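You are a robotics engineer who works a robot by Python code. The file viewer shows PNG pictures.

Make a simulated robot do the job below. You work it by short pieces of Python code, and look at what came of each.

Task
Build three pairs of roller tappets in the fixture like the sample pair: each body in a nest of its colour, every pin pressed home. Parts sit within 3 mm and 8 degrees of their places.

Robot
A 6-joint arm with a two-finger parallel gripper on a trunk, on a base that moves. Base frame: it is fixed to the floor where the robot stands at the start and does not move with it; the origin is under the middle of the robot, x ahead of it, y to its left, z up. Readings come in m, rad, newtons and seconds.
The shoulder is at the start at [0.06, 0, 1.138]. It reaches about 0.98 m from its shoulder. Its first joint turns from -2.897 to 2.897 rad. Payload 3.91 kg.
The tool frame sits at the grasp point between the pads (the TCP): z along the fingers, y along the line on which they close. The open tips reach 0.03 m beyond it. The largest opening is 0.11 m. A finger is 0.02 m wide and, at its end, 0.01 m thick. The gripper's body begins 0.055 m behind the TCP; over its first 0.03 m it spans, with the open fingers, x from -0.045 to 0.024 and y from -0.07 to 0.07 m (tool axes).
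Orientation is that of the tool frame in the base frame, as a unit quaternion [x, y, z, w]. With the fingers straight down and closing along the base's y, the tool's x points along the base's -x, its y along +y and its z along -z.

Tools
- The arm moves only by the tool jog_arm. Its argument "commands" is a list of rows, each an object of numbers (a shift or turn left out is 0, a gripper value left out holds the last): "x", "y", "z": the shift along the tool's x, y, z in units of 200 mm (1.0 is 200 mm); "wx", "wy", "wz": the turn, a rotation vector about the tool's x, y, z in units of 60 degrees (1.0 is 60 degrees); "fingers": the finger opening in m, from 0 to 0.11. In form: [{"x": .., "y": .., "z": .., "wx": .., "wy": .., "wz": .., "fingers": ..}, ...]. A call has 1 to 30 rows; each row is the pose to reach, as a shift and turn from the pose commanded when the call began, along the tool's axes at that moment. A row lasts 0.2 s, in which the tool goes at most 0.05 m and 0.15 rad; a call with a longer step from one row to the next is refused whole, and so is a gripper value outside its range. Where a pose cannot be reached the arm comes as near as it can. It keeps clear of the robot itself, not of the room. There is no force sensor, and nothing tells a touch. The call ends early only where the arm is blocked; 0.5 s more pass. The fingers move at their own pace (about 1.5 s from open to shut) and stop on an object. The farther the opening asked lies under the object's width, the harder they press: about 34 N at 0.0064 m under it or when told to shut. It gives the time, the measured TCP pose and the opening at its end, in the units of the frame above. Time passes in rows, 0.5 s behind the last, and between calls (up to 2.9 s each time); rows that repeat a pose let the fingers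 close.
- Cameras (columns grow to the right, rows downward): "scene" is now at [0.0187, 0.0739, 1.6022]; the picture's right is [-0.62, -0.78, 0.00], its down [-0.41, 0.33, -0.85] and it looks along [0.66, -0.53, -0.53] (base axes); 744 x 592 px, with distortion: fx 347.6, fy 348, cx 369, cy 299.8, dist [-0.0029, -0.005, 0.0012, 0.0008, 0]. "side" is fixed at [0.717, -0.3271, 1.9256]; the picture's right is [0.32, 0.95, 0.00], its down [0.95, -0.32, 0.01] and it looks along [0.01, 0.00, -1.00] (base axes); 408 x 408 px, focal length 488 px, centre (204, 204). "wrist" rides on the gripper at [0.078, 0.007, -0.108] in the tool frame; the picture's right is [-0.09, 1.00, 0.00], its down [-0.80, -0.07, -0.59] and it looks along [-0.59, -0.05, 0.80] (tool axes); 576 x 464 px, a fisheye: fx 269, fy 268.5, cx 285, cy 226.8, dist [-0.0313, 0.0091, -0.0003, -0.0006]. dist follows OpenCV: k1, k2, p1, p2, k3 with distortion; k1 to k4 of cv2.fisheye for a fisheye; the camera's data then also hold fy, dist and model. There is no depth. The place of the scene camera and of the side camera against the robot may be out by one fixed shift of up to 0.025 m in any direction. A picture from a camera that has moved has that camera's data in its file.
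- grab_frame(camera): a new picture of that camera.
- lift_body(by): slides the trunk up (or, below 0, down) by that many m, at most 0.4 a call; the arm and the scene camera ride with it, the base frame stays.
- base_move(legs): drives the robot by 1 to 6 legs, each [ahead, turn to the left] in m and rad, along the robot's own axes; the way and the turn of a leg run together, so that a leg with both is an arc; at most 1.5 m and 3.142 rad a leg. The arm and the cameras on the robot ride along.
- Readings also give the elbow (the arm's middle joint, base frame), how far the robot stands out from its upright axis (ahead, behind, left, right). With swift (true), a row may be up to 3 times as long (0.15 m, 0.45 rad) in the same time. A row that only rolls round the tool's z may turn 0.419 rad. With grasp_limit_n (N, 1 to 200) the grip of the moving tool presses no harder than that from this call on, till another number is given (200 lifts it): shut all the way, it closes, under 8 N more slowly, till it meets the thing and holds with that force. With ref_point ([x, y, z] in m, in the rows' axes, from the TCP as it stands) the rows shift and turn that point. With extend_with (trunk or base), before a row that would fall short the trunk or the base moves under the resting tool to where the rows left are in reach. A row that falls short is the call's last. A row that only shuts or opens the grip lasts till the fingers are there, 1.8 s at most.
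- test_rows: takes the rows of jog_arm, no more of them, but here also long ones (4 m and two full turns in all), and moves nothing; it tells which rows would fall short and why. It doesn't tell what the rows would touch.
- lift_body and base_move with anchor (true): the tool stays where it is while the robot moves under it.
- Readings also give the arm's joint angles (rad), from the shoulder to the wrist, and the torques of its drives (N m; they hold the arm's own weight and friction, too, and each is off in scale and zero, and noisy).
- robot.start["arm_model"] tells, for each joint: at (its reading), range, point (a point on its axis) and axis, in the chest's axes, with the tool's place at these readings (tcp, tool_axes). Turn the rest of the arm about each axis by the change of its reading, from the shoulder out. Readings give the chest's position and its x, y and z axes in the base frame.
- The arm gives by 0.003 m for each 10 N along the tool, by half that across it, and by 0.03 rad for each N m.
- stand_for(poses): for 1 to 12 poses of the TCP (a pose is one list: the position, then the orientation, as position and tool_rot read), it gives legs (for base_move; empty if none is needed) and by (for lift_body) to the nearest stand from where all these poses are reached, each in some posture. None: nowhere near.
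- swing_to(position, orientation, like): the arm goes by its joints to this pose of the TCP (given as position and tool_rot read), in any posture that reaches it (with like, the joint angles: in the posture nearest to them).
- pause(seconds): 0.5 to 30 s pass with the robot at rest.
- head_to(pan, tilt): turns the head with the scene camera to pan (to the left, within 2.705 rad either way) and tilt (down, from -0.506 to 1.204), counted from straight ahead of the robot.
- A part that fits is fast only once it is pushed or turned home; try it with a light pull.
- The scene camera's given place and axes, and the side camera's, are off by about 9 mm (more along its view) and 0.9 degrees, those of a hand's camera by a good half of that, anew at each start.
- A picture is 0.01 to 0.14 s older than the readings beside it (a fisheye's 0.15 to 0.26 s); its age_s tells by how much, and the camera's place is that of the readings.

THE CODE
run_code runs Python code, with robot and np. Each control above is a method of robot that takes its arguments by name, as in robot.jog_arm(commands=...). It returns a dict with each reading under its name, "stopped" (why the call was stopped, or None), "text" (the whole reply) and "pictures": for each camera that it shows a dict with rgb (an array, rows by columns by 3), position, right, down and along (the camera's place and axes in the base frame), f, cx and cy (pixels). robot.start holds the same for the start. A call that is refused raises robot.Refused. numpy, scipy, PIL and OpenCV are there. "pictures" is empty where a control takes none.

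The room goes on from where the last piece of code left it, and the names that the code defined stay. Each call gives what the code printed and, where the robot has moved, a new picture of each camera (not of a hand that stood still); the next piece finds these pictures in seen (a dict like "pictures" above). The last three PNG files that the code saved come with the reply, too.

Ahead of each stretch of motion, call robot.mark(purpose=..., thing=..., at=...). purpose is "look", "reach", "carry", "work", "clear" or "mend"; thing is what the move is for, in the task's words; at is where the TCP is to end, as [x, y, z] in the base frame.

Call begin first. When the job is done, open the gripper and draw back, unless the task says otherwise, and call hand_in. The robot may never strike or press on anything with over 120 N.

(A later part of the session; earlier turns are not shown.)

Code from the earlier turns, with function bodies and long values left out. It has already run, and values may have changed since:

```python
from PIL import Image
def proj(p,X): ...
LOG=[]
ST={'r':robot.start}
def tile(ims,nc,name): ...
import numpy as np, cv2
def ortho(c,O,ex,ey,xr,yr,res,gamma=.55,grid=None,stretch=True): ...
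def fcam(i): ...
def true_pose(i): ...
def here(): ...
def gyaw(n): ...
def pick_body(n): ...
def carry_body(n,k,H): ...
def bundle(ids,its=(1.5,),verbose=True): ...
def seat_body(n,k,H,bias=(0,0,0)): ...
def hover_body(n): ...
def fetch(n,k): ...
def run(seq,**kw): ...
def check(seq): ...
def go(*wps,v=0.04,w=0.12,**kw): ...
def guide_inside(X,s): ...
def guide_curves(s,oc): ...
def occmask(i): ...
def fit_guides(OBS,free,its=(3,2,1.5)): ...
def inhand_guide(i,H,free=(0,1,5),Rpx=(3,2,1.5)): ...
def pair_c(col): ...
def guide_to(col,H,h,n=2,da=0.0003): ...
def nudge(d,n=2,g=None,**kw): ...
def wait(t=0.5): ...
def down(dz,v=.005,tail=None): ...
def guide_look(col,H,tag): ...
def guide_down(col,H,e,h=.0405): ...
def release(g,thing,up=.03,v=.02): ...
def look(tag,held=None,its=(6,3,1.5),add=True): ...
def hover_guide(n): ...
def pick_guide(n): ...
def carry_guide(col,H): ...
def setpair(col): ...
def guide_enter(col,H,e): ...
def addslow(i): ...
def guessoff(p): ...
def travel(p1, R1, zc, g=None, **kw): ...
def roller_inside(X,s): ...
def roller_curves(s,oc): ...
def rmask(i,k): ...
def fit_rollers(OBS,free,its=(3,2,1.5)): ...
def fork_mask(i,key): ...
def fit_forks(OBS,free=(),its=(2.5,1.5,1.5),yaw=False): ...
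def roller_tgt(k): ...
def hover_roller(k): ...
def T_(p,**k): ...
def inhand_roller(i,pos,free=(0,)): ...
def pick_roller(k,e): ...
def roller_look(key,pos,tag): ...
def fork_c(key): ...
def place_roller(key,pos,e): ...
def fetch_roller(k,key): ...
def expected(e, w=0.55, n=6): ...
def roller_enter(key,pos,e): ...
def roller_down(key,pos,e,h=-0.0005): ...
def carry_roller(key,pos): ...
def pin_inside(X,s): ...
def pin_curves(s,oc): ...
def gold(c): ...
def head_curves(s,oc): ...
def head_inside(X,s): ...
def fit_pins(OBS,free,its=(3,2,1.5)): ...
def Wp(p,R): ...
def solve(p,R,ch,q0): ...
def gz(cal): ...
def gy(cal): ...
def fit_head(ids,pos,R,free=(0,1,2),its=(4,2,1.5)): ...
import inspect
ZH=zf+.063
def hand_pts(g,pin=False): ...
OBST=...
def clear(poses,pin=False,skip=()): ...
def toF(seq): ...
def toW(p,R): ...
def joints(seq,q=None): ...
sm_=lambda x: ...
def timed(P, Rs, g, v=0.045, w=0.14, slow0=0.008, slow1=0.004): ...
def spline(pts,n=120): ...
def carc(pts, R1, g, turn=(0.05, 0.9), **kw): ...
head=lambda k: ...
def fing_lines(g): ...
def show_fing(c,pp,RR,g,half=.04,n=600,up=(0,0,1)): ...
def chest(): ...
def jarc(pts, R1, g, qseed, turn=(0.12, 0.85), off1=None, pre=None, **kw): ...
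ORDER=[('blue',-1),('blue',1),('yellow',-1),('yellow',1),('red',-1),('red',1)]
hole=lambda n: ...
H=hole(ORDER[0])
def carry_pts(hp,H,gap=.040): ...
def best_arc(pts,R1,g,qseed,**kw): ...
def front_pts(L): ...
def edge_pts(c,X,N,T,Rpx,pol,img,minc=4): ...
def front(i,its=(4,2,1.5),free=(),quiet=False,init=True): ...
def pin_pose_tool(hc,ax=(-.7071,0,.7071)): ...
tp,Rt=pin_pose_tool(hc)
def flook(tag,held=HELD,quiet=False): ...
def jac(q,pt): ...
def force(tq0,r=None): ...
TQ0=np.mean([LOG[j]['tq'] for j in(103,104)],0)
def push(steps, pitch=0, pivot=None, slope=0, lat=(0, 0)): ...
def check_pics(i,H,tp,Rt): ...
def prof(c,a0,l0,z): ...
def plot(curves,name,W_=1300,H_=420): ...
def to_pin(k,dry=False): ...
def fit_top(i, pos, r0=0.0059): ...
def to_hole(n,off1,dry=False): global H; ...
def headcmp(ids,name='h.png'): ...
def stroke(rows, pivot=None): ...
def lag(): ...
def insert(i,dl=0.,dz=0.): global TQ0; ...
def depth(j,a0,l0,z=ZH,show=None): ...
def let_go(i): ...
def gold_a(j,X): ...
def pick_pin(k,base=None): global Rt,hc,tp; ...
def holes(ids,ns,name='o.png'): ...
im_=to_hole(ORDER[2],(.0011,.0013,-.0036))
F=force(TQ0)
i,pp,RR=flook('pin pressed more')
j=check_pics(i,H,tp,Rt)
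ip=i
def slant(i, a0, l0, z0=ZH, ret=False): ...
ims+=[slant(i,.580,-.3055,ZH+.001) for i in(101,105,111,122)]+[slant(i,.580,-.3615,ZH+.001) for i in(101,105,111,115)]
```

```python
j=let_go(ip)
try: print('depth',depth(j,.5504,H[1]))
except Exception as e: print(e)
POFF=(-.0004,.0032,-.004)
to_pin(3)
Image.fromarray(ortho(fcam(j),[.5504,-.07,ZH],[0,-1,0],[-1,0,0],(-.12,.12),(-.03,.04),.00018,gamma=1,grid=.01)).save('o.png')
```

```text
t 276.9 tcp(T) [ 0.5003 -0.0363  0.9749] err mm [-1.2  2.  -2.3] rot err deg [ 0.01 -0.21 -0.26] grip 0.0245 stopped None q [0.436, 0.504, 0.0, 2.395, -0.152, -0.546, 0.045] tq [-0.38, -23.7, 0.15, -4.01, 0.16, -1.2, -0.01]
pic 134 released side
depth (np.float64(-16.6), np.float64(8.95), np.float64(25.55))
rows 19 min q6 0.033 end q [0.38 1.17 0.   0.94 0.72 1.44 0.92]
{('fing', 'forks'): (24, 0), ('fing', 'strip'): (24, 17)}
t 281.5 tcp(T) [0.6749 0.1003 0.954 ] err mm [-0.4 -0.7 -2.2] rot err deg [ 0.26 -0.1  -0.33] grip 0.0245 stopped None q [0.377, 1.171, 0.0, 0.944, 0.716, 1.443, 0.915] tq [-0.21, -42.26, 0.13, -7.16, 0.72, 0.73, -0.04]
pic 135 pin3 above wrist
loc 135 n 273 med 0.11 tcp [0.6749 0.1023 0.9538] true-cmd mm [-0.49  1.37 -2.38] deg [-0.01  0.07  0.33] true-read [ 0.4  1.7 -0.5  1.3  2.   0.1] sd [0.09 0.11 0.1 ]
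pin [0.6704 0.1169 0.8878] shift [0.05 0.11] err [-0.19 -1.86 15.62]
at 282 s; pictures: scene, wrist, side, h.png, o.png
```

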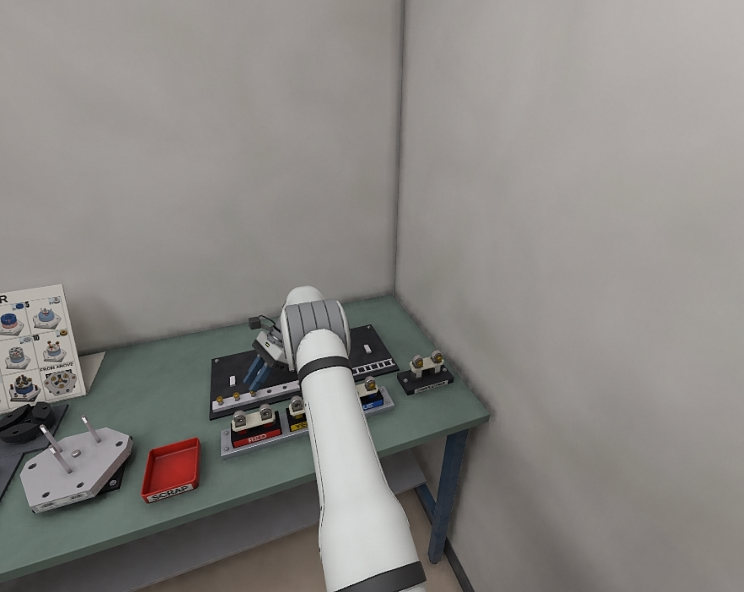

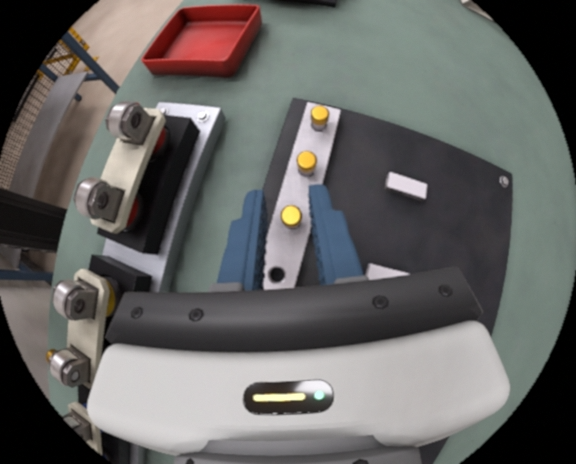

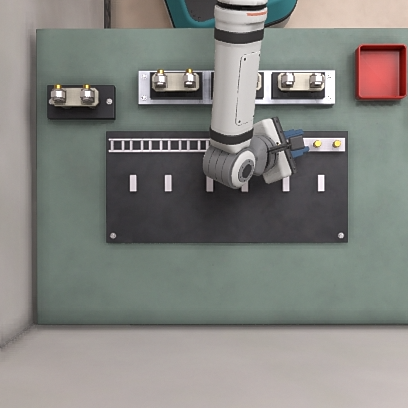

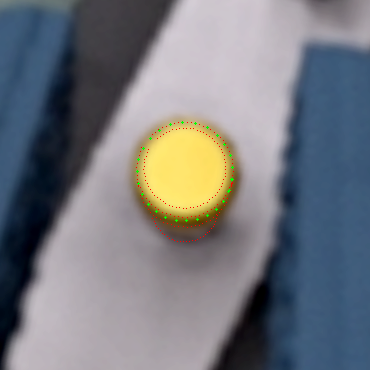

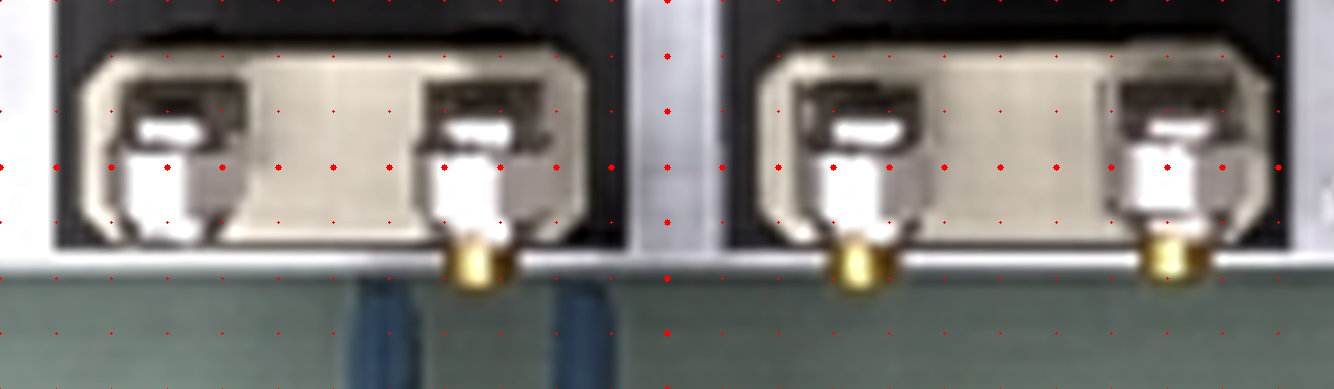

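```python
UP=.0007
src_=inspect.getsource(pick_pin).replace('pc-e*[1,1,.8]','pc-e*.7').replace('[.0008,.0008,.00045]','[.0009,.0009,.0008]');exec(src_)
ig=pick_pin(3)
im_=to_hole(ORDER[3],(.0012,.0016,-.0035))
holes([128,132],[ORDER[3]]);headcmp([ig,im_],'g.png')
for l in(-.1612,-.1054,-.0368): slant(im_,.5504,l)
```

```text
t 282.9 tcp(T) [0.6736 0.1042 0.9395] err mm [-1.7  2.  -2.5] rot err deg [ 0.19  0.11 -0.18] grip 0.0245 stopped None q [0.374, 1.194, 0.0, 0.939, 0.719, 1.428, 0.904] tq [-0.11, -42.04, 0.02, -7.46, 0.74, 0.59, -0.01]
pic 136 pin3 at wrist
loc 136 n 286 med 0.09 tcp [0.6745 0.1055 0.9392] true-cmd mm [-0.8   3.36 -2.77] deg [-0.05  0.06  0.34] true-read [ 0.8  1.3 -0.3 -0.9  2.4  2.4] sd [0.07 0.09 0.08]
err [-0.58  1.25  0.26]
t 284.5 tcp(T) [0.6743 0.1055 0.9393] err mm [-1.4  4.1 -2.5] rot err deg [ 0.12 -0.03 -0.21] grip 0.0125 stopped None q [0.374, 1.196, 0.0, 0.937, 0.717, 1.428, 0.904] tq [-0.27, -41.92, 0.01, -7.26, 0.73, 0.72, -0.05]
pic 137 pin3 gripped wrist
loc 137 n 283 med 0.09 tcp [0.6748 0.1046 0.9387] true-cmd mm [-0.94  3.3  -3.09] deg [-0.06  0.07  0.34] true-read [ 0.3 -0.3 -0.7  0.2  2.6  1.4] sd [0.08 0.09 0.08]
grip 0.0125 head in tool [-7.66 -0.18 25.99] pin moved [-0.33 -0.2 ]
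rows 19 min q6 0.034 end q [ 0.28  0.46  0.    2.48  0.06 -0.59 -0.02]
{('pin', 'forks'): (18, 14), ('pin', 'guides'): (28, 14)}
t 289.9 tcp(T) [0.4813 0.0187 0.974 ] err mm [-1.1  1.4 -3.6] rot err deg [ 0.02  0.07 -0.04] grip 0.0124 stopped None q [0.274, 0.487, 0.0, 2.456, 0.065, -0.586, -0.017] tq [-0.35, -22.07, 0.13, -4.06, 0.16, -1.4, -0.03]
pic 138 pin at mouth wrist
front 138 n 194 med [-0.1, -0.02, -0.0, 0.05] mad 0.09 tcp [0.4827 0.0199 0.9731] true-cmd [ 0.29  2.49 -4.45] deg [0.1  0.02 0.14] true-read [ 1.   0.2 -0.8  1.8 -0.8  1.7] sd [0.2  0.14 0.13 1.   2.46 1.16]
tip-hole mm [-5.91  1.04 -1.17] grip 0.0124
pic 139 check side
138 tan -0.92 fork -0.61 w 39.4 head -13.70 w 20.8 -> protrusion of head centre 14.16
138 tan -0.65 fork -1.09 w 33.4 head -10.20 w 18.6 -> protrusion of head centre 14.09
138 tan -0.31 fork -0.38 w 26.2 head -5.05 w 16.1 -> protrusion of head centre 15.30
at 291 s; pictures: scene, wrist, side, h.png, o.png, g.png
```

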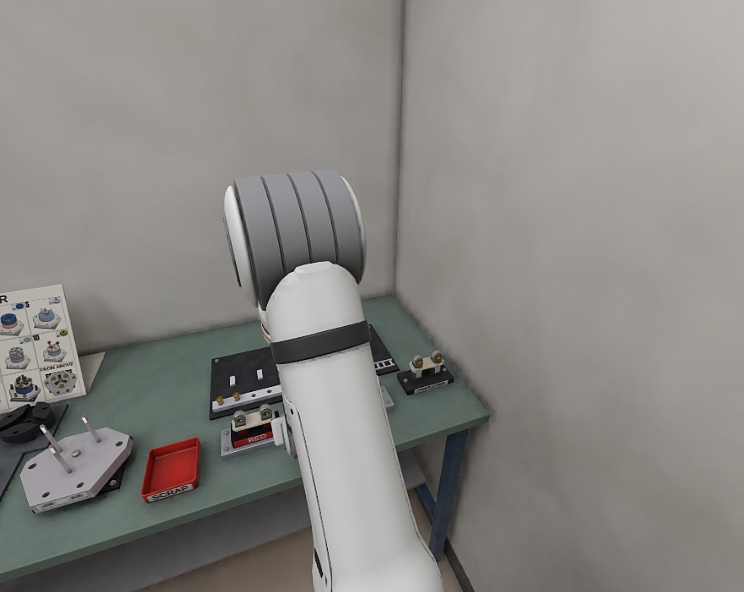

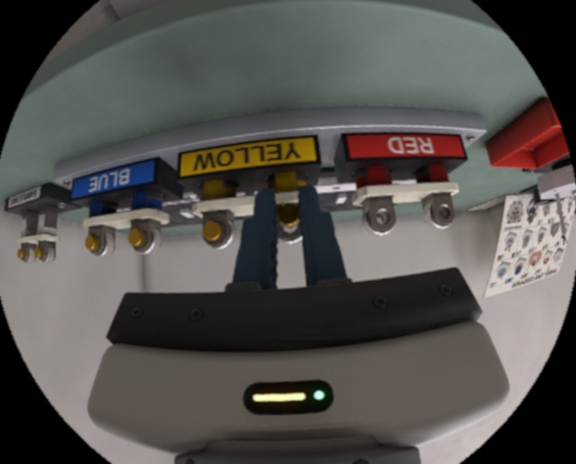

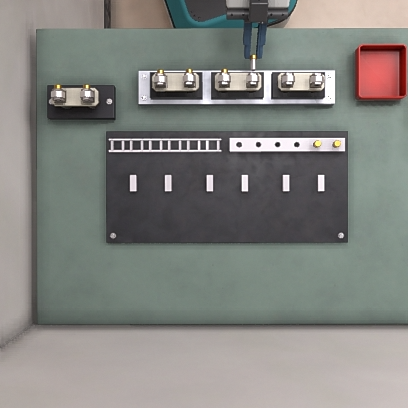

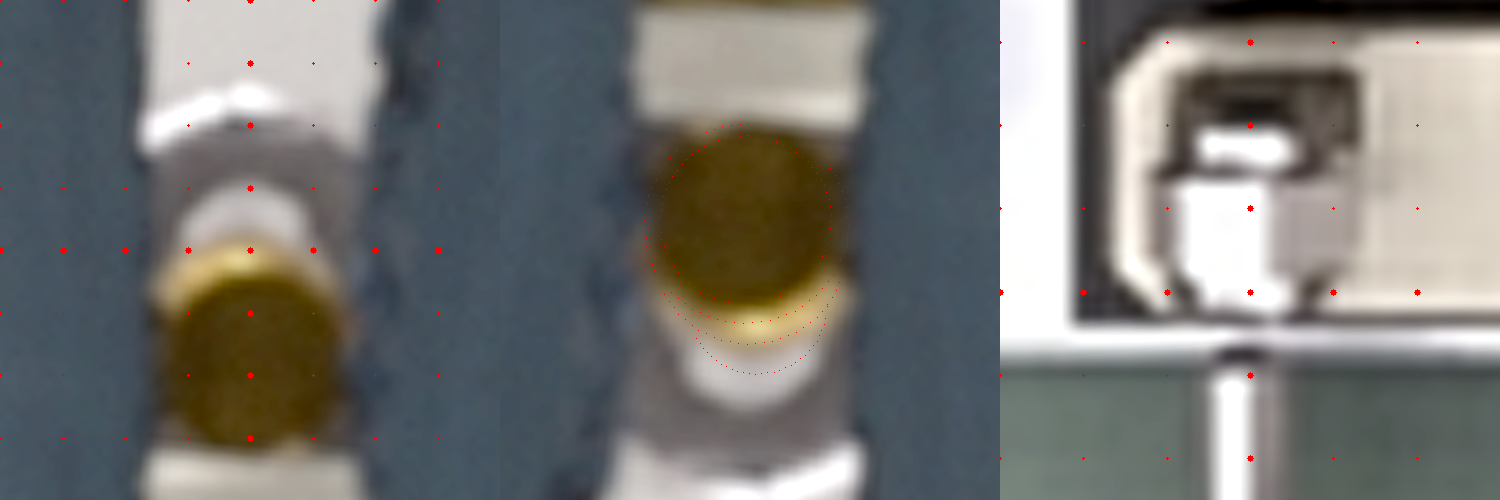

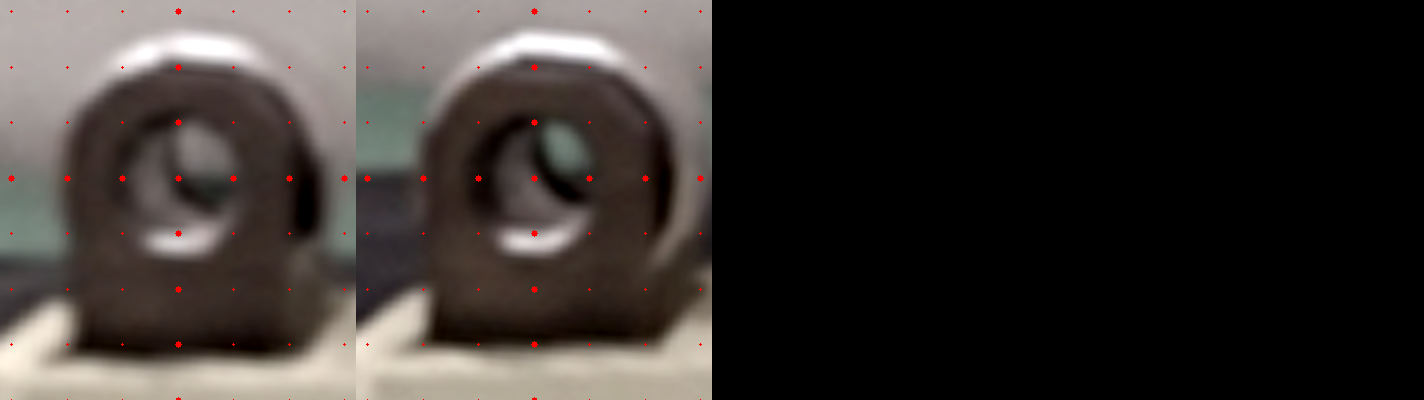

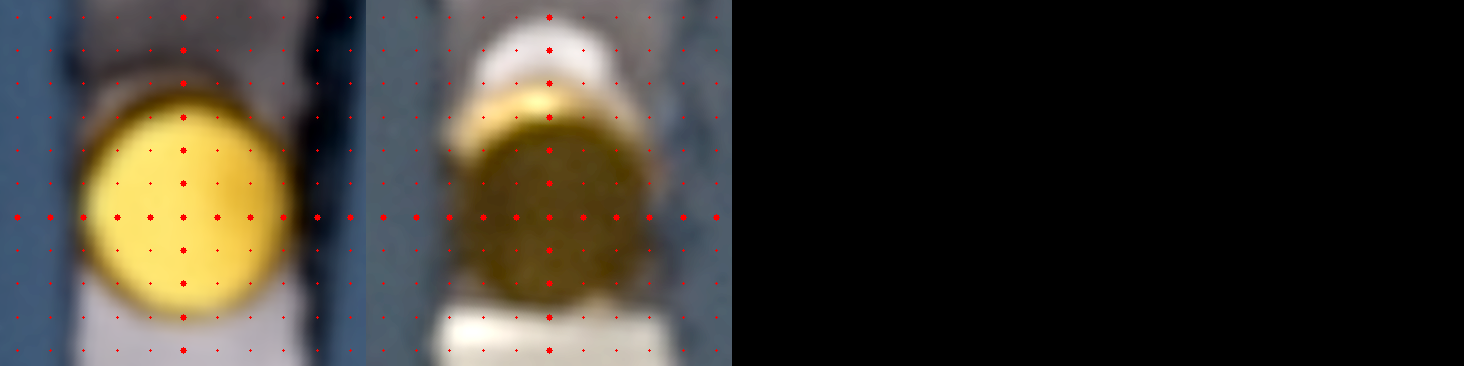

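```python
ip=insert(im_,dl=.0006,dz=-.0003);j=len(LOG)-1
print('depth',depth(j,.5504,H[1]))
pp,RR=true_pose(ip);print('tip a %.4f'%(pp+RR@tp)[0],'tcp',pp)
```

```text
t 292.4 tcp(T) [0.4986 0.0191 0.9756] err mm [-1.7  2.3 -2.7] rot err deg [ 0.01 -0.07 -0.02] grip 0.0124 stopped None q [0.279, 0.501, 0.0, 2.409, 0.058, -0.553, -0.017] tq [-0.31, -23.12, 0.17, -5.12, 0.25, -1.29, -0.08]
half in: F [ 3.1 -0.2 -1.7] lag [-0.6  0.8  0.9]
t 294.3 tcp(T) [0.5137 0.0184 0.9754] err mm [-9.   2.1 -1.4] rot err deg [-0.28  0.5  -0.31] grip 0.0124 stopped None q [0.283, 0.508, 0.0, 2.342, 0.058, -0.459, -0.024] tq [0.45, -25.46, 0.09, -11.82, 0.26, -4.65, -0.04]
pic 140 pin pressed wrist
front 140 n 193 med [-0.13, -0.02, 0.02, 0.0] mad 0.08 tcp [0.5147 0.0191 0.9762] true-cmd [-8.    2.58 -0.59] deg [0.05 0.54 0.31] true-read [ 1.  -0.8 -0.8  1.5 -0.5  0.6] sd [0.19 0.12 0.08 1.01 2.31 1.01]
pressed: tip-hole mm [25.57  0.32  0.1 ] F [15.5 -1.1  2.8] [15.3 -1.8  2.8] grip 0.0124
pic 141 check side
depth (np.float64(-12.53), np.float64(12.84), np.float64(25.37))
tip a 0.5650 tcp [0.5147 0.0191 0.9762]
at 295 s; pictures: scene, wrist, side, h.png
```

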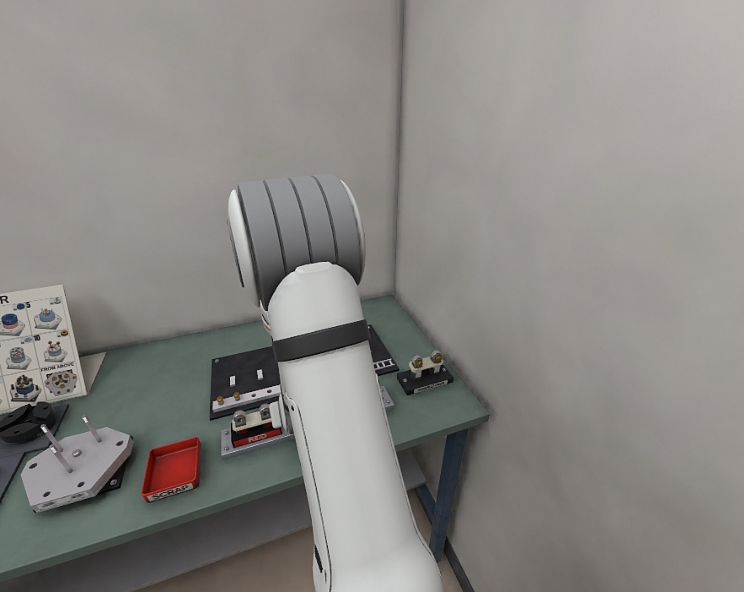

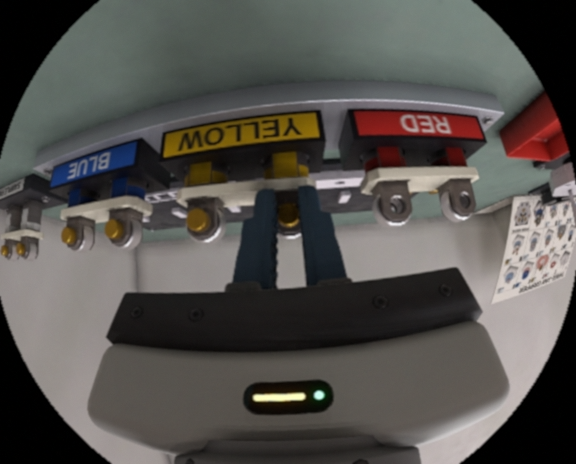

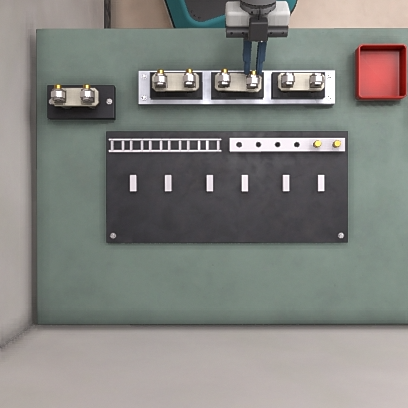

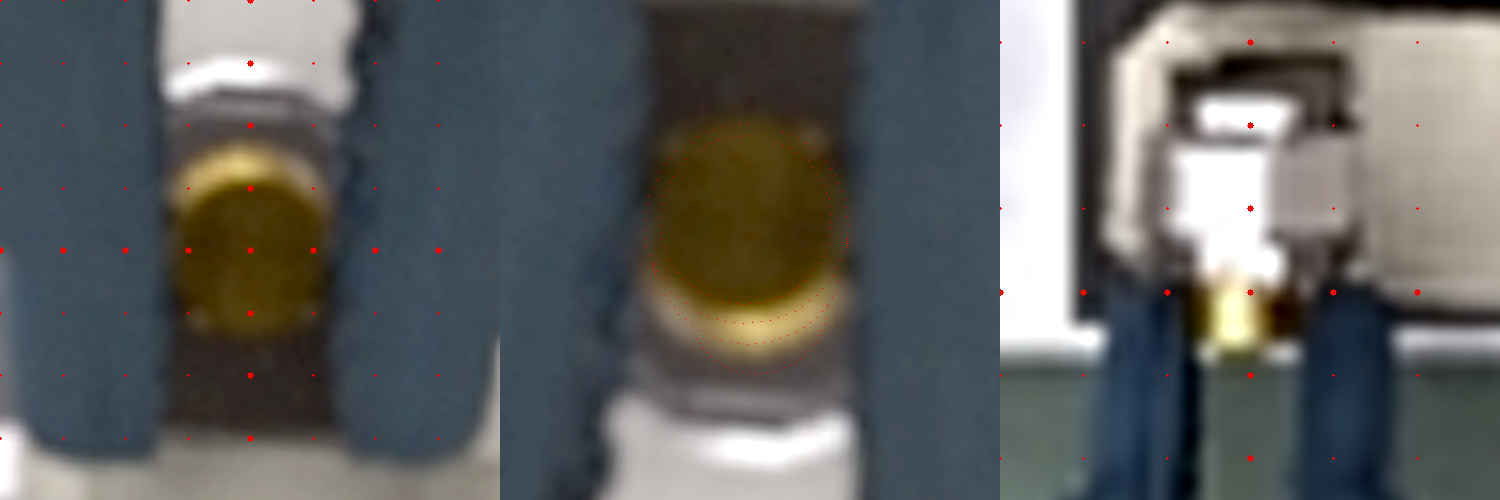

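```python
j=let_go(ip)
try: print('depth',depth(j,.5504,H[1]))
except Exception as e: print(e)
POFF=(-.0005,.0026,-.0033)
to_pin(4)
Image.fromarray(ortho(fcam(j),[.5504,-.01,ZH],[0,-1,0],[-1,0,0],(-.19,.19),(-.03,.04),.00027,gamma=1,grid=.01)).save('o.png')
```

```text
t 297.4 tcp(T) [0.4996 0.0192 0.9762] err mm [-0.5  2.3 -2.7] rot err deg [-0.15 -0.16 -0.34] grip 0.0244 stopped None q [0.278, 0.497, 0.0, 2.403, 0.063, -0.546, -0.026] tq [-0.35, -22.23, 0.1, -4.33, 0.16, -1.27, -0.03]
pic 142 released side
depth (np.float64(-16.64), np.float64(9.09), np.float64(25.73))
rows 20 min q6 0.032 end q [0.32 1.16 0.   0.96 0.74 1.41 0.95]
{('fing', 'forks'): (26, 0), ('fing', 'strip'): (24, 18)}
t 302.0 tcp(T) [0.675  0.1464 0.9534] err mm [-0.5  4.8 -2.1] rot err deg [ 0.13 -0.1  -0.03] grip 0.0244 stopped None q [0.316, 1.171, 0.0, 0.948, 0.74, 1.403, 0.955] tq [-0.44, -41.56, 0.15, -7.15, 0.74, 0.56, -0.08]
pic 143 pin4 above wrist
loc 143 n 224 med 0.10 tcp [0.6753 0.1457 0.9518] true-cmd mm [-0.32  4.1  -3.67] deg [-0.17  0.18  0.22] true-read [ 0.3  1.6 -0.4  2.3  2.7  3.4] sd [0.09 0.1  0.11]
pin [0.6705 0.1568 0.8878] shift [-0.03 -0.09] err [ 0.06  1.41 13.61]
at 302 s; pictures: scene, wrist, side, h.png, o.png
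```

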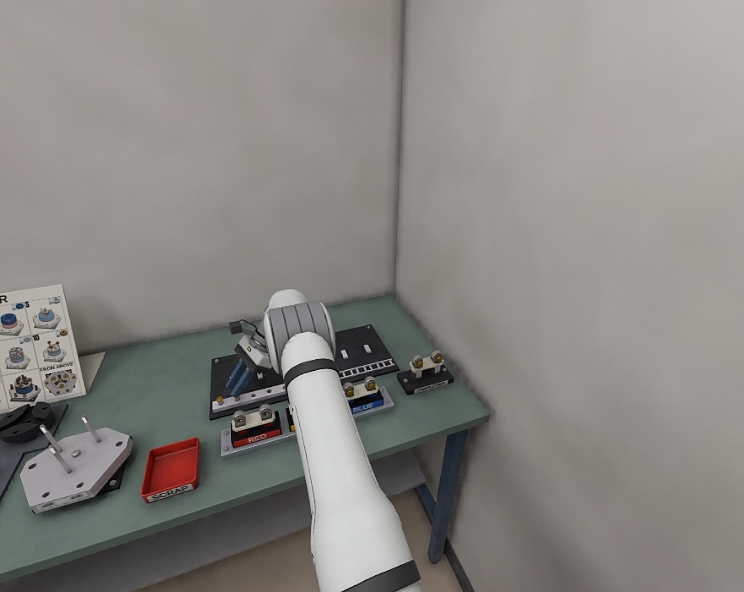

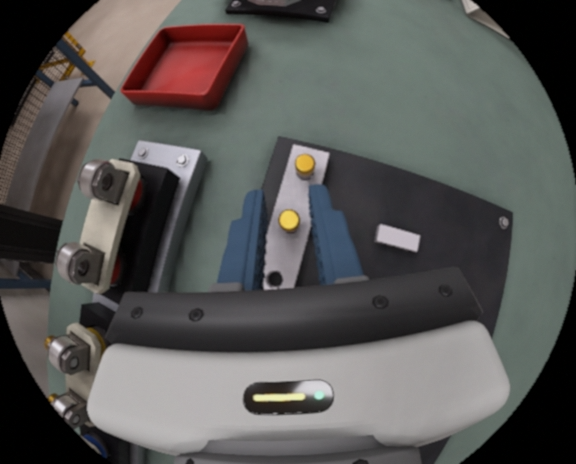

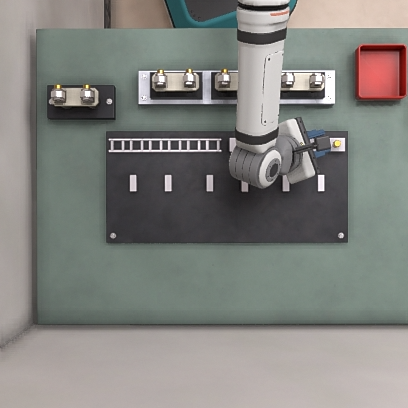

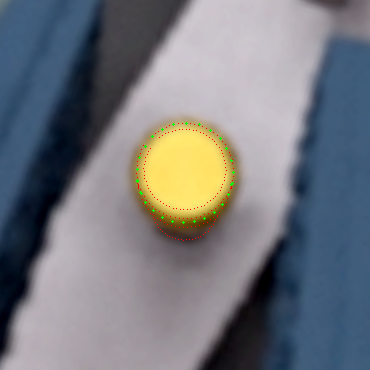

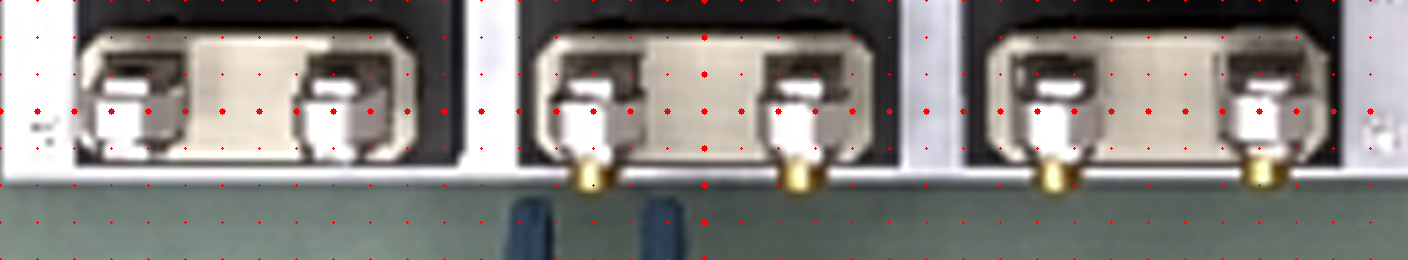

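```python
ig=pick_pin(4)
im_=to_hole(ORDER[4],(.0007,.0022,-.0038))
holes([138,140],[ORDER[4]]);headcmp([ig,im_],'g.png')
for l in(-.1612,-.1054,-.0368,.0189): slant(im_,.5504,l)
```

```text
t 303.2 tcp(T) [0.6748 0.1431 0.9385] err mm [-0.5  2.6 -4.1] rot err deg [ 0.13 -0.1  -0.03] grip 0.0244 stopped None q [0.319, 1.192, 0.0, 0.942, 0.738, 1.395, 0.942] tq [-0.22, -42.57, 0.05, -7.09, 0.77, 0.56, -0.08]
pic 144 pin4 at wrist
loc 144 n 234 med 0.08 tcp [0.6753 0.1435 0.9392] true-cmd mm [-0.05  3.12 -3.41] deg [-0.2   0.11  0.21] true-read [0.2 0.6 0.  1.  2.5 2. ] sd [0.08 0.09 0.09]
err [ 0.15 -0.71  0.24]
t 304.7 tcp(T) [0.6751 0.1432 0.9384] err mm [-0.2  2.7 -4.2] rot err deg [ 0.21 -0.18  0.  ] grip 0.0123 stopped None q [0.319, 1.194, 0.0, 0.941, 0.738, 1.395, 0.942] tq [-0.16, -41.94, 0.2, -7.38, 0.72, 0.67, -0.04]
pic 145 pin4 gripped wrist
loc 145 n 231 med 0.08 tcp [0.6757 0.1437 0.939 ] true-cmd mm [ 0.32  3.24 -3.6 ] deg [-0.24  0.18  0.23] true-read [0.3 0.6 0.2 0.4 2.7 1.1] sd [0.09 0.09 0.09]
grip 0.0123 head in tool [-7.14 -0.21 26.92] pin moved [ 0.09 -0.17]
rows 19 min q6 0.025 end q [ 0.07  0.47  0.    2.45  0.33 -0.58 -0.1 ]
{('pin', 'forks'): (18, 14), ('pin', 'guides'): (29, 14)}
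t 309.9 tcp(T) [0.482  0.0874 0.975 ] err mm [-0.6  0.6 -4. ] rot err deg [ 0.11 -0.23 -0.31] grip 0.0123 stopped None q [0.075, 0.494, 0.0, 2.426, 0.328, -0.576, -0.105] tq [-0.14, -23.61, 0.02, -4.11, 0.16, -1.13, -0.08]
pic 146 pin at mouth wrist
front 146 n 191 med [-0.05, -0.02, -0.02, -0.02] mad 0.10 tcp [0.483  0.0874 0.9746] true-cmd [ 0.3   0.39 -4.33] deg [-0.14 -0.23  0.24] true-read [ 1.1 -0.2 -0.4  1.7 -1.   1.9] sd [0.26 0.13 0.15 1.03 2.52 1.15]
tip-hole mm [-5.34 -1.63 -0.53] grip 0.0123
pic 147 check side
146 tan -1.26 fork -0.11 w 44.6 head -18.35 w 23.5 -> protrusion of head centre 14.46
146 tan -0.98 fork -1.21 w 40.2 head -15.50 w 21.4 -> protrusion of head centre 14.54
146 tan -0.64 fork -0.79 w 33.3 head -10.25 w 18.9 -> protrusion of head centre 14.76
146 tan -0.36 fork -0.34 w 27.0 head -5.30 w 16.4 -> protrusion of head centre 13.66
at 310 s; pictures: scene, wrist, side, h.png, o.png, g.png
```

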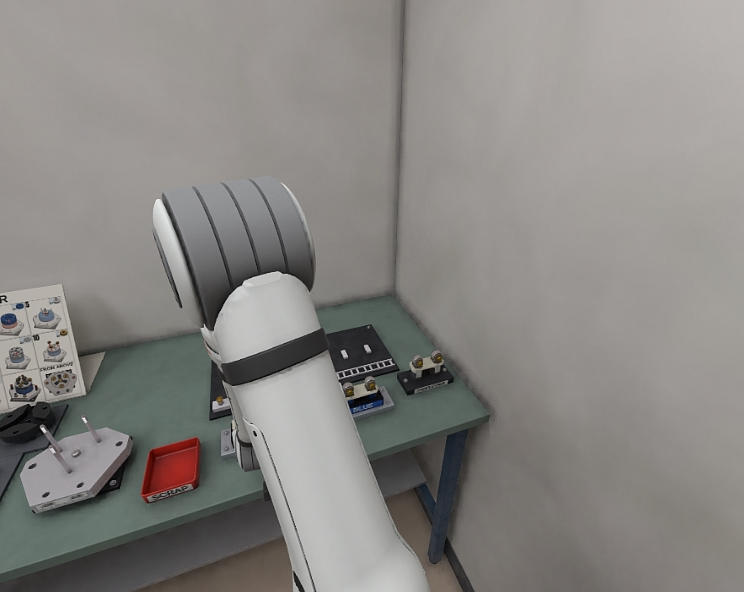

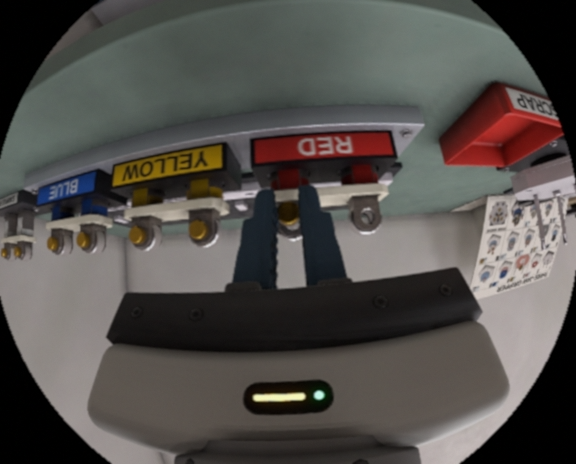

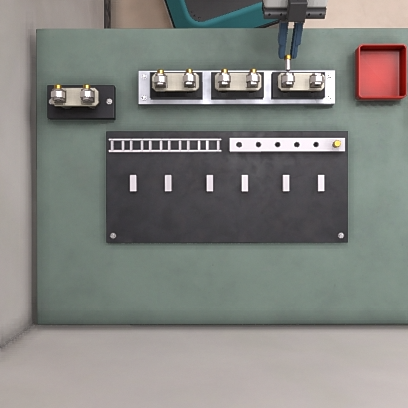

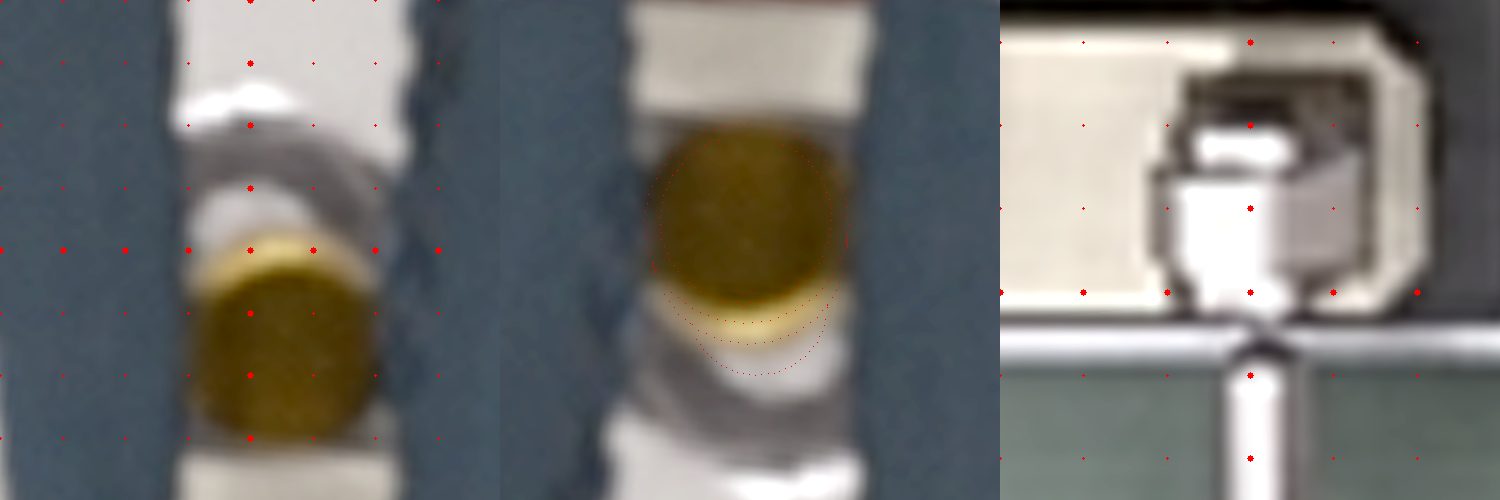

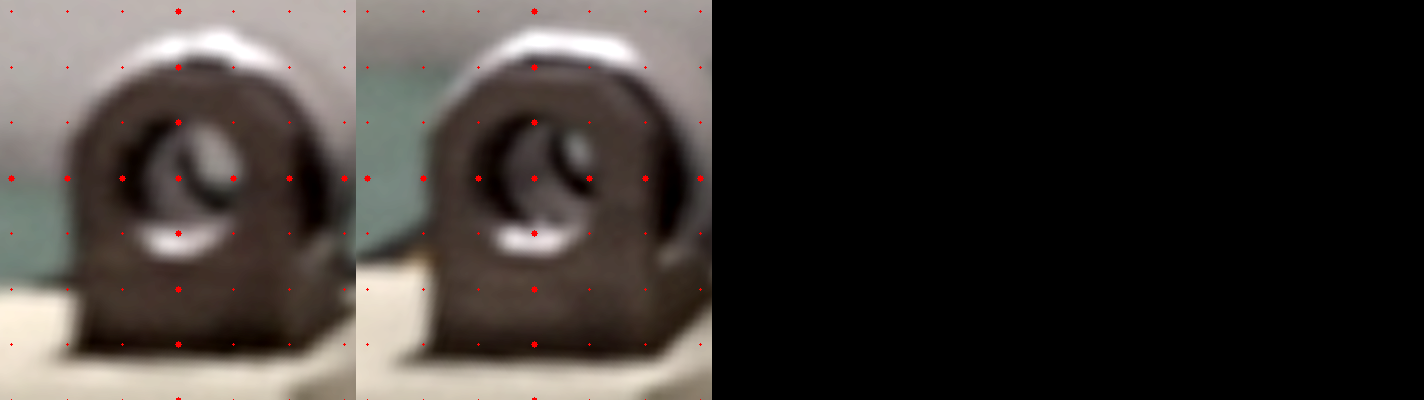

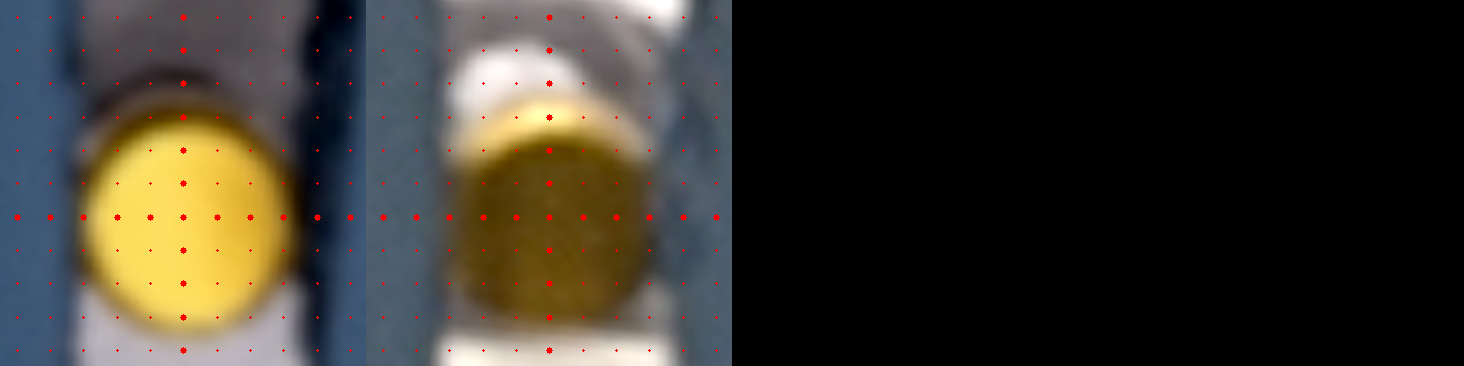

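```python
def to_mouth(i,dl=0.,k=.75):
    pp,RR=true_pose(i);e=pp+RR@tp-H-[0,dl,-.0002];a0=-e[0]-.002
    stroke([(a0*.5,-e[1]*k*.8,-e[2]*k*.8,0),(a0,-e[1]*k,-e[2]*k,0)])
    i,pp,RR=flook('pin at mouth 2');e=pp+RR@tp-H;print('tip-hole mm',np.round(e*1000,2));return i,e-[0,dl,-.0002]
im_,e=to_mouth(im_,-.0001)
if np.abs(e[1:]).max()<.0009:
    ip=insert(im_,dl=-.0001+e[1]*.3,dz=e[2]*.3);j=len(LOG)-1
    print('depth',depth(j,.5504,H[1]))
    pp,RR=true_pose(ip);print('tip a %.4f'%(pp+RR@tp)[0],'tcp',pp)
else: check_pics(im_,H,tp,Rt)
```

```text
t 311.0 tcp(T) [0.4858 0.0871 0.9764] err mm [-0.1 -0.8 -2.8] rot err deg [ 0.17 -0.07 -0.23] grip 0.0123 stopped None q [0.073, 0.494, 0.0, 2.416, 0.337, -0.565, -0.112] tq [0.19, -22.51, 0.14, -4.18, 0.04, -1.23, -0.06]
pic 148 pin at mouth 2 wrist
front 148 n 191 med [-0.07, 0.0, -0.02, 0.03] mad 0.09 tcp [0.4866 0.0889 0.9756] true-cmd [ 0.5   0.77 -3.63] deg [-0.15 -0.13  0.22] true-read [ 0.8  0.9 -0.3  1.7 -1.   1.9] sd [0.25 0.13 0.14 1.02 2.5  1.11]
tip-hole mm [-1.82 -0.13  0.32]
t 313.0 tcp(T) [0.4974 0.0895 0.9752] err mm [-2.4  1.5 -3.6] rot err deg [ 0.16 -0.22 -0.2 ] grip 0.0123 stopped None q [0.079, 0.508, 0.0, 2.382, 0.342, -0.548, -0.124] tq [-0.29, -23.65, 0.09, -4.63, -0.11, -1.36, -0.02]
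half in: F [0.6 1.1 0.4] lag [-2.3  2.3 -0.8]
t 314.8 tcp(T) [0.5127 0.0897 0.9769] err mm [-9.4  2.2 -0.5] rot err deg [-0.08  0.32 -0.37] grip 0.0123 stopped None q [0.093, 0.518, 0.0, 2.316, 0.372, -0.459, -0.169] tq [2.25, -24.43, 0.03, -10.94, -0.07, -3.96, -0.01]
pic 149 pin pressed wrist
front 149 n 189 med [-0.1, 0.0, 0.0, -0.07] mad 0.09 tcp [0.5143 0.0895 0.9771] true-cmd [-7.96  1.88 -0.3 ] deg [-0.2   0.27  0.21] true-read [ 0.5 -0.9 -0.9  1.  -0.7 -0. ] sd [0.22 0.12 0.1  1.03 2.37 1.  ]
pressed: tip-hole mm [25.43  0.47  0.13] F [15.8 -1.8 -1. ] [15.1 -1.4 -0.3] grip 0.0123
pic 150 check side
depth (np.float64(-12.69), np.float64(12.87), np.float64(25.56))
tip a 0.5650 tcp [0.5143 0.0895 0.9771]
at 315 s; pictures: scene, wrist, side, h.png
```

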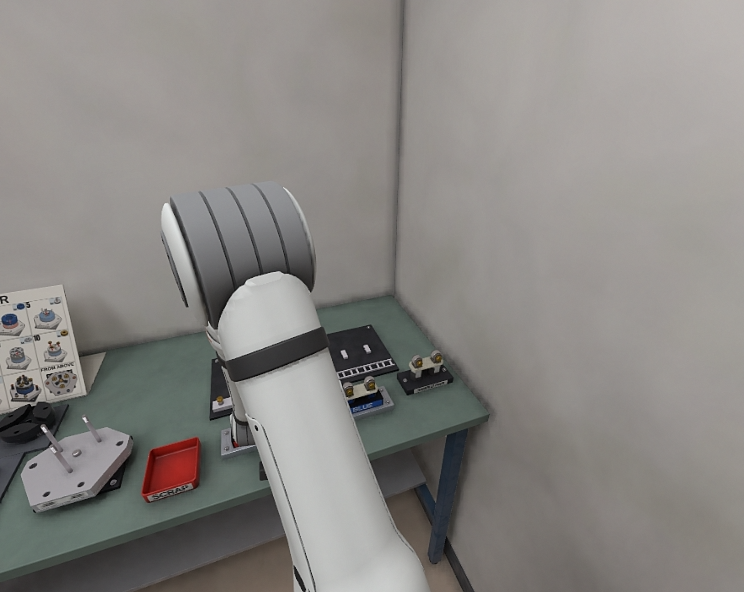

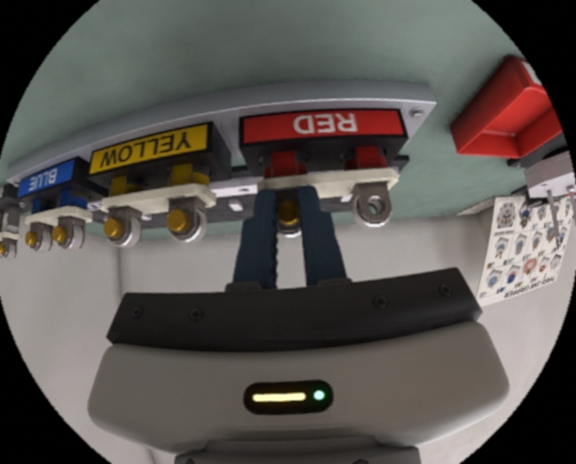

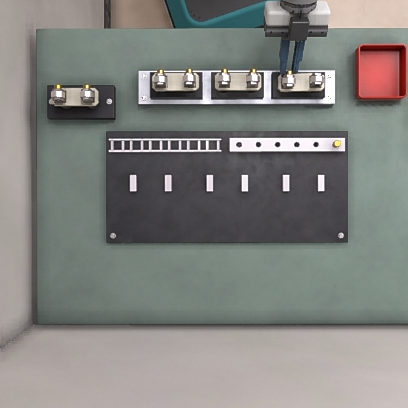

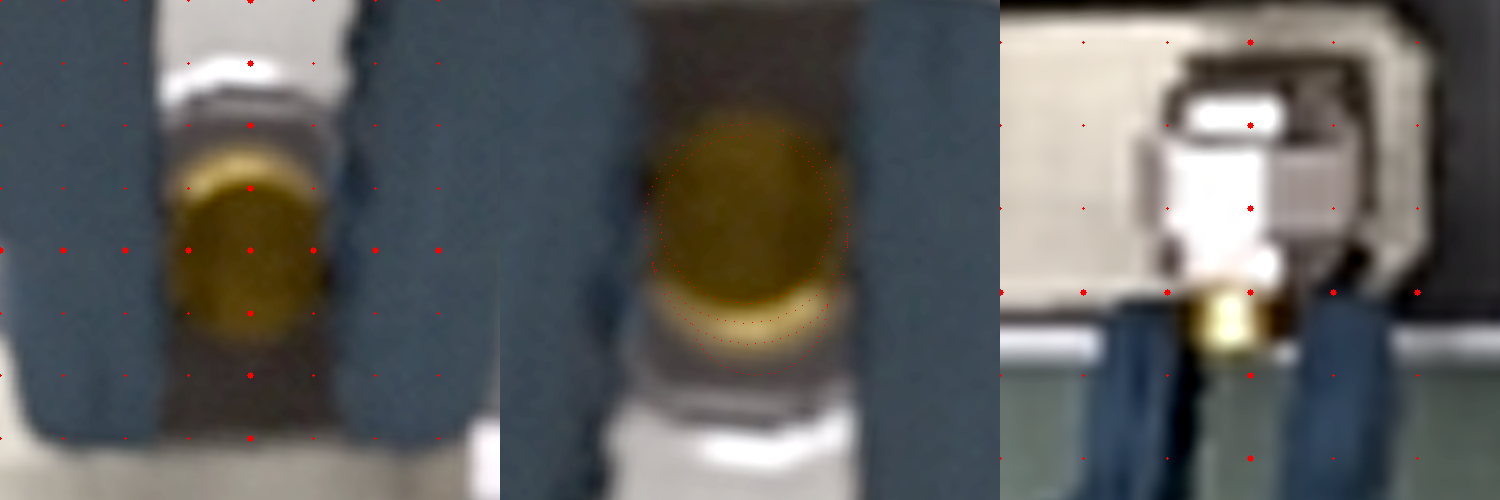

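```python
j=let_go(ip)
try: print('depth',depth(j,.5504,H[1]))
except Exception as e: print(e)
POFF=(-.0003,.0032,-.0034)
to_pin(5)
Image.fromarray(ortho(fcam(j),[.5504,-.01,ZH],[0,-1,0],[-1,0,0],(-.19,.19),(-.03,.04),.00027,gamma=1,grid=.01)).save('o.png')
```

```text
t 317.1 tcp(T) [0.4991 0.089  0.9778] err mm [-0.6  1.3 -1.9] rot err deg [-0.19  0.11  0.04] grip 0.0245 stopped None q [0.082, 0.503, 0.0, 2.377, 0.333, -0.534, -0.117] tq [-0.24, -23.63, 0.09, -4.4, 0.16, -1.07, -0.09]
pic 151 released side
depth (np.float64(-16.44), np.float64(9.09), np.float64(25.54))
rows 19 min q6 0.026 end q [0.27 1.17 0.   0.94 0.76 1.38 0.99]
{('fing', 'strip'): (24, 17)}
t 321.2 tcp(T) [0.6745 0.1818 0.9521] err mm [-0.6  1.  -3.5] rot err deg [ 0.42 -0.03 -0.08] grip 0.0245 stopped None q [0.264, 1.178, 0.0, 0.937, 0.757, 1.381, 0.99] tq [-0.58, -42.76, 0.04, -7.17, 0.8, 0.53, -0.1]
pic 152 pin5 above wrist
loc 152 n 155 med 0.09 tcp [0.675  0.1834 0.9514] true-cmd mm [-0.25  2.56 -4.25] deg [-0.28  0.48  0.47] true-read [ 0.7  1.6 -0.6  2.3  6.1  2.5] sd [0.12 0.14 0.3 ]
pin [0.6705 0.1968 0.8878] shift [0.13 0.13] err [-0.25 -0.79 13.13]
at 322 s; pictures: scene, wrist, side, h.png, o.png
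```

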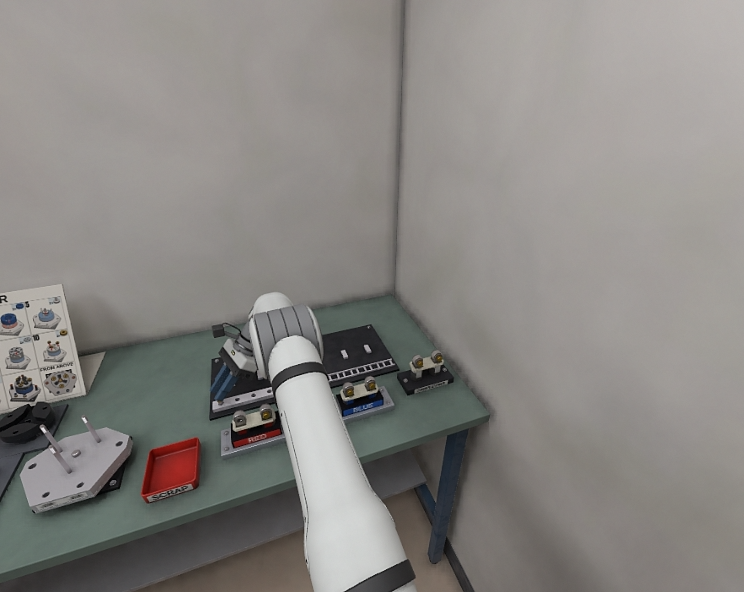

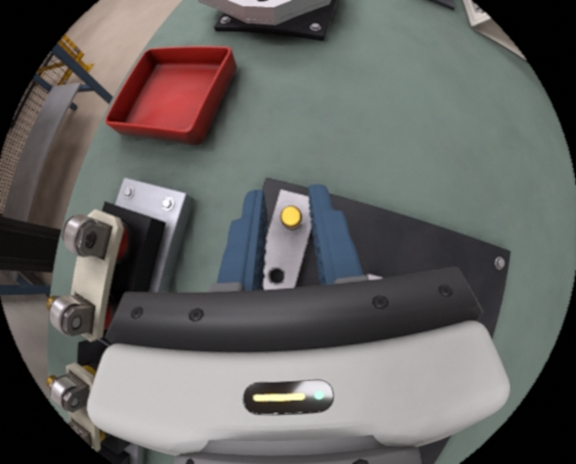

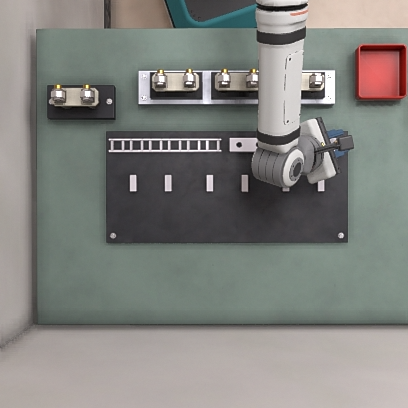

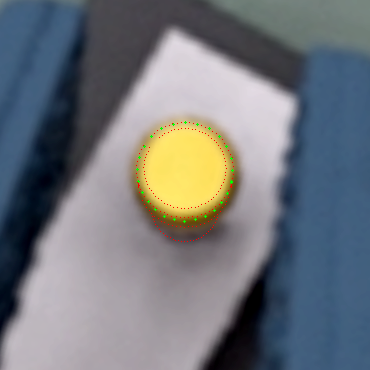

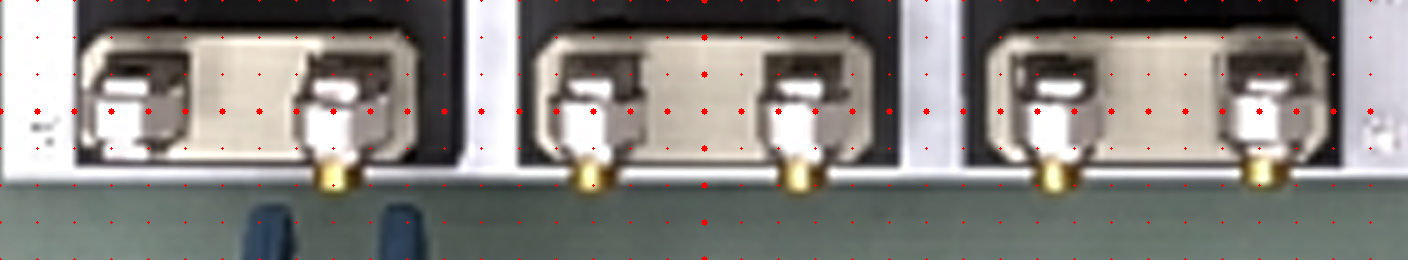

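```python
OBST['bin']=((.44,.205,.88),(.58,.33,.92))
ig=pick_pin(5)
im_=to_hole(ORDER[5],(.0004,.0013,-.0039))
holes([146,149],[ORDER[5]]);headcmp([ig,im_],'g.png')
for l in(-.1054,-.0368,.0189,.089): slant(im_,.5504,l)
```

```text
t 322.6 tcp(T) [0.6744 0.1831 0.9397] err mm [-0.8  1.7 -3.2] rot err deg [ 0.39  0.01 -0.01] grip 0.0245 stopped None q [0.262, 1.197, 0.0, 0.929, 0.759, 1.37, 0.983] tq [-0.49, -42.37, 0.11, -7.46, 0.81, 0.54, -0.07]
pic 153 pin5 at wrist
loc 153 n 162 med 0.09 tcp [0.6753 0.1846 0.939 ] true-cmd mm [-0.02  3.25 -3.96] deg [-0.23  0.63  0.52] true-read [ 1.2  1.  -0.5  2.8  8.3  4.1] sd [0.11 0.13 0.29]
err [-0.15  0.32  0.05]
t 324.1 tcp(T) [0.6744 0.1824 0.9394] err mm [-0.8  1.  -3.5] rot err deg [ 0.28 -0.1   0.03] grip 0.0123 stopped None q [0.264, 1.197, 0.0, 0.929, 0.759, 1.37, 0.983] tq [-0.14, -41.71, 0.08, -7.33, 0.7, 0.64, -0.05]
pic 154 pin5 gripped wrist
loc 154 n 156 med 0.07 tcp [0.6757 0.1835 0.9398] true-cmd mm [ 0.35  2.1  -3.12] deg [-0.32  0.47  0.43] true-read [ 1.8  0.  -0.6 -0.4  6.   3.5] sd [0.14 0.11 0.23]
grip 0.0123 head in tool [-7.65 -0.18 27.56] pin moved [-0.11 -0.33]
rows 20 min q6 0.026 end q [-0.09  0.49  0.    2.4   0.56 -0.56 -0.19]
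{('pin', 'forks'): (19, 15), ('pin', 'guides'): (29, 15)}
t 329.7 tcp(T) [0.4819 0.144  0.9747] err mm [-0.5  1.1 -4.5] rot err deg [-0.27  0.24 -0.19] grip 0.0124 stopped None q [-0.077, 0.51, 0.0, 2.372, 0.548, -0.55, -0.188] tq [0.33, -24.23, 0.01, -4.36, 0.01, -1.1, -0.1]
pic 155 pin at mouth wrist
front 155 n 188 med [0.05, -0.03, -0.07, 0.15] mad 0.11 tcp [0.483  0.1444 0.9749] true-cmd [ 0.49  1.43 -4.25] deg [0.13 0.22 0.31] true-read [ 0.8 -0.2  0.   1.4 -0.3  0.9] sd [0.32 0.14 0.18 1.08 2.54 1.28]
tip-hole mm [-4.97  0.44 -0.75] grip 0.0124
pic 156 check side
155 tan -1.27 fork -1.37 w 47.1 head -20.30 w 25.6 -> protrusion of head centre 14.95
155 tan -0.92 fork -1.11 w 39.2 head -14.45 w 21.1 -> protrusion of head centre 14.43
155 tan -0.65 fork -0.16 w 33.7 head -9.70 w 19.0 -> protrusion of head centre 14.76
155 tan -0.30 fork -1.24 w 26.0 head -5.70 w 15.8 -> protrusion of head centre 15.01
at 331 s; pictures: scene, wrist, side, h.png, o.png, g.png
```

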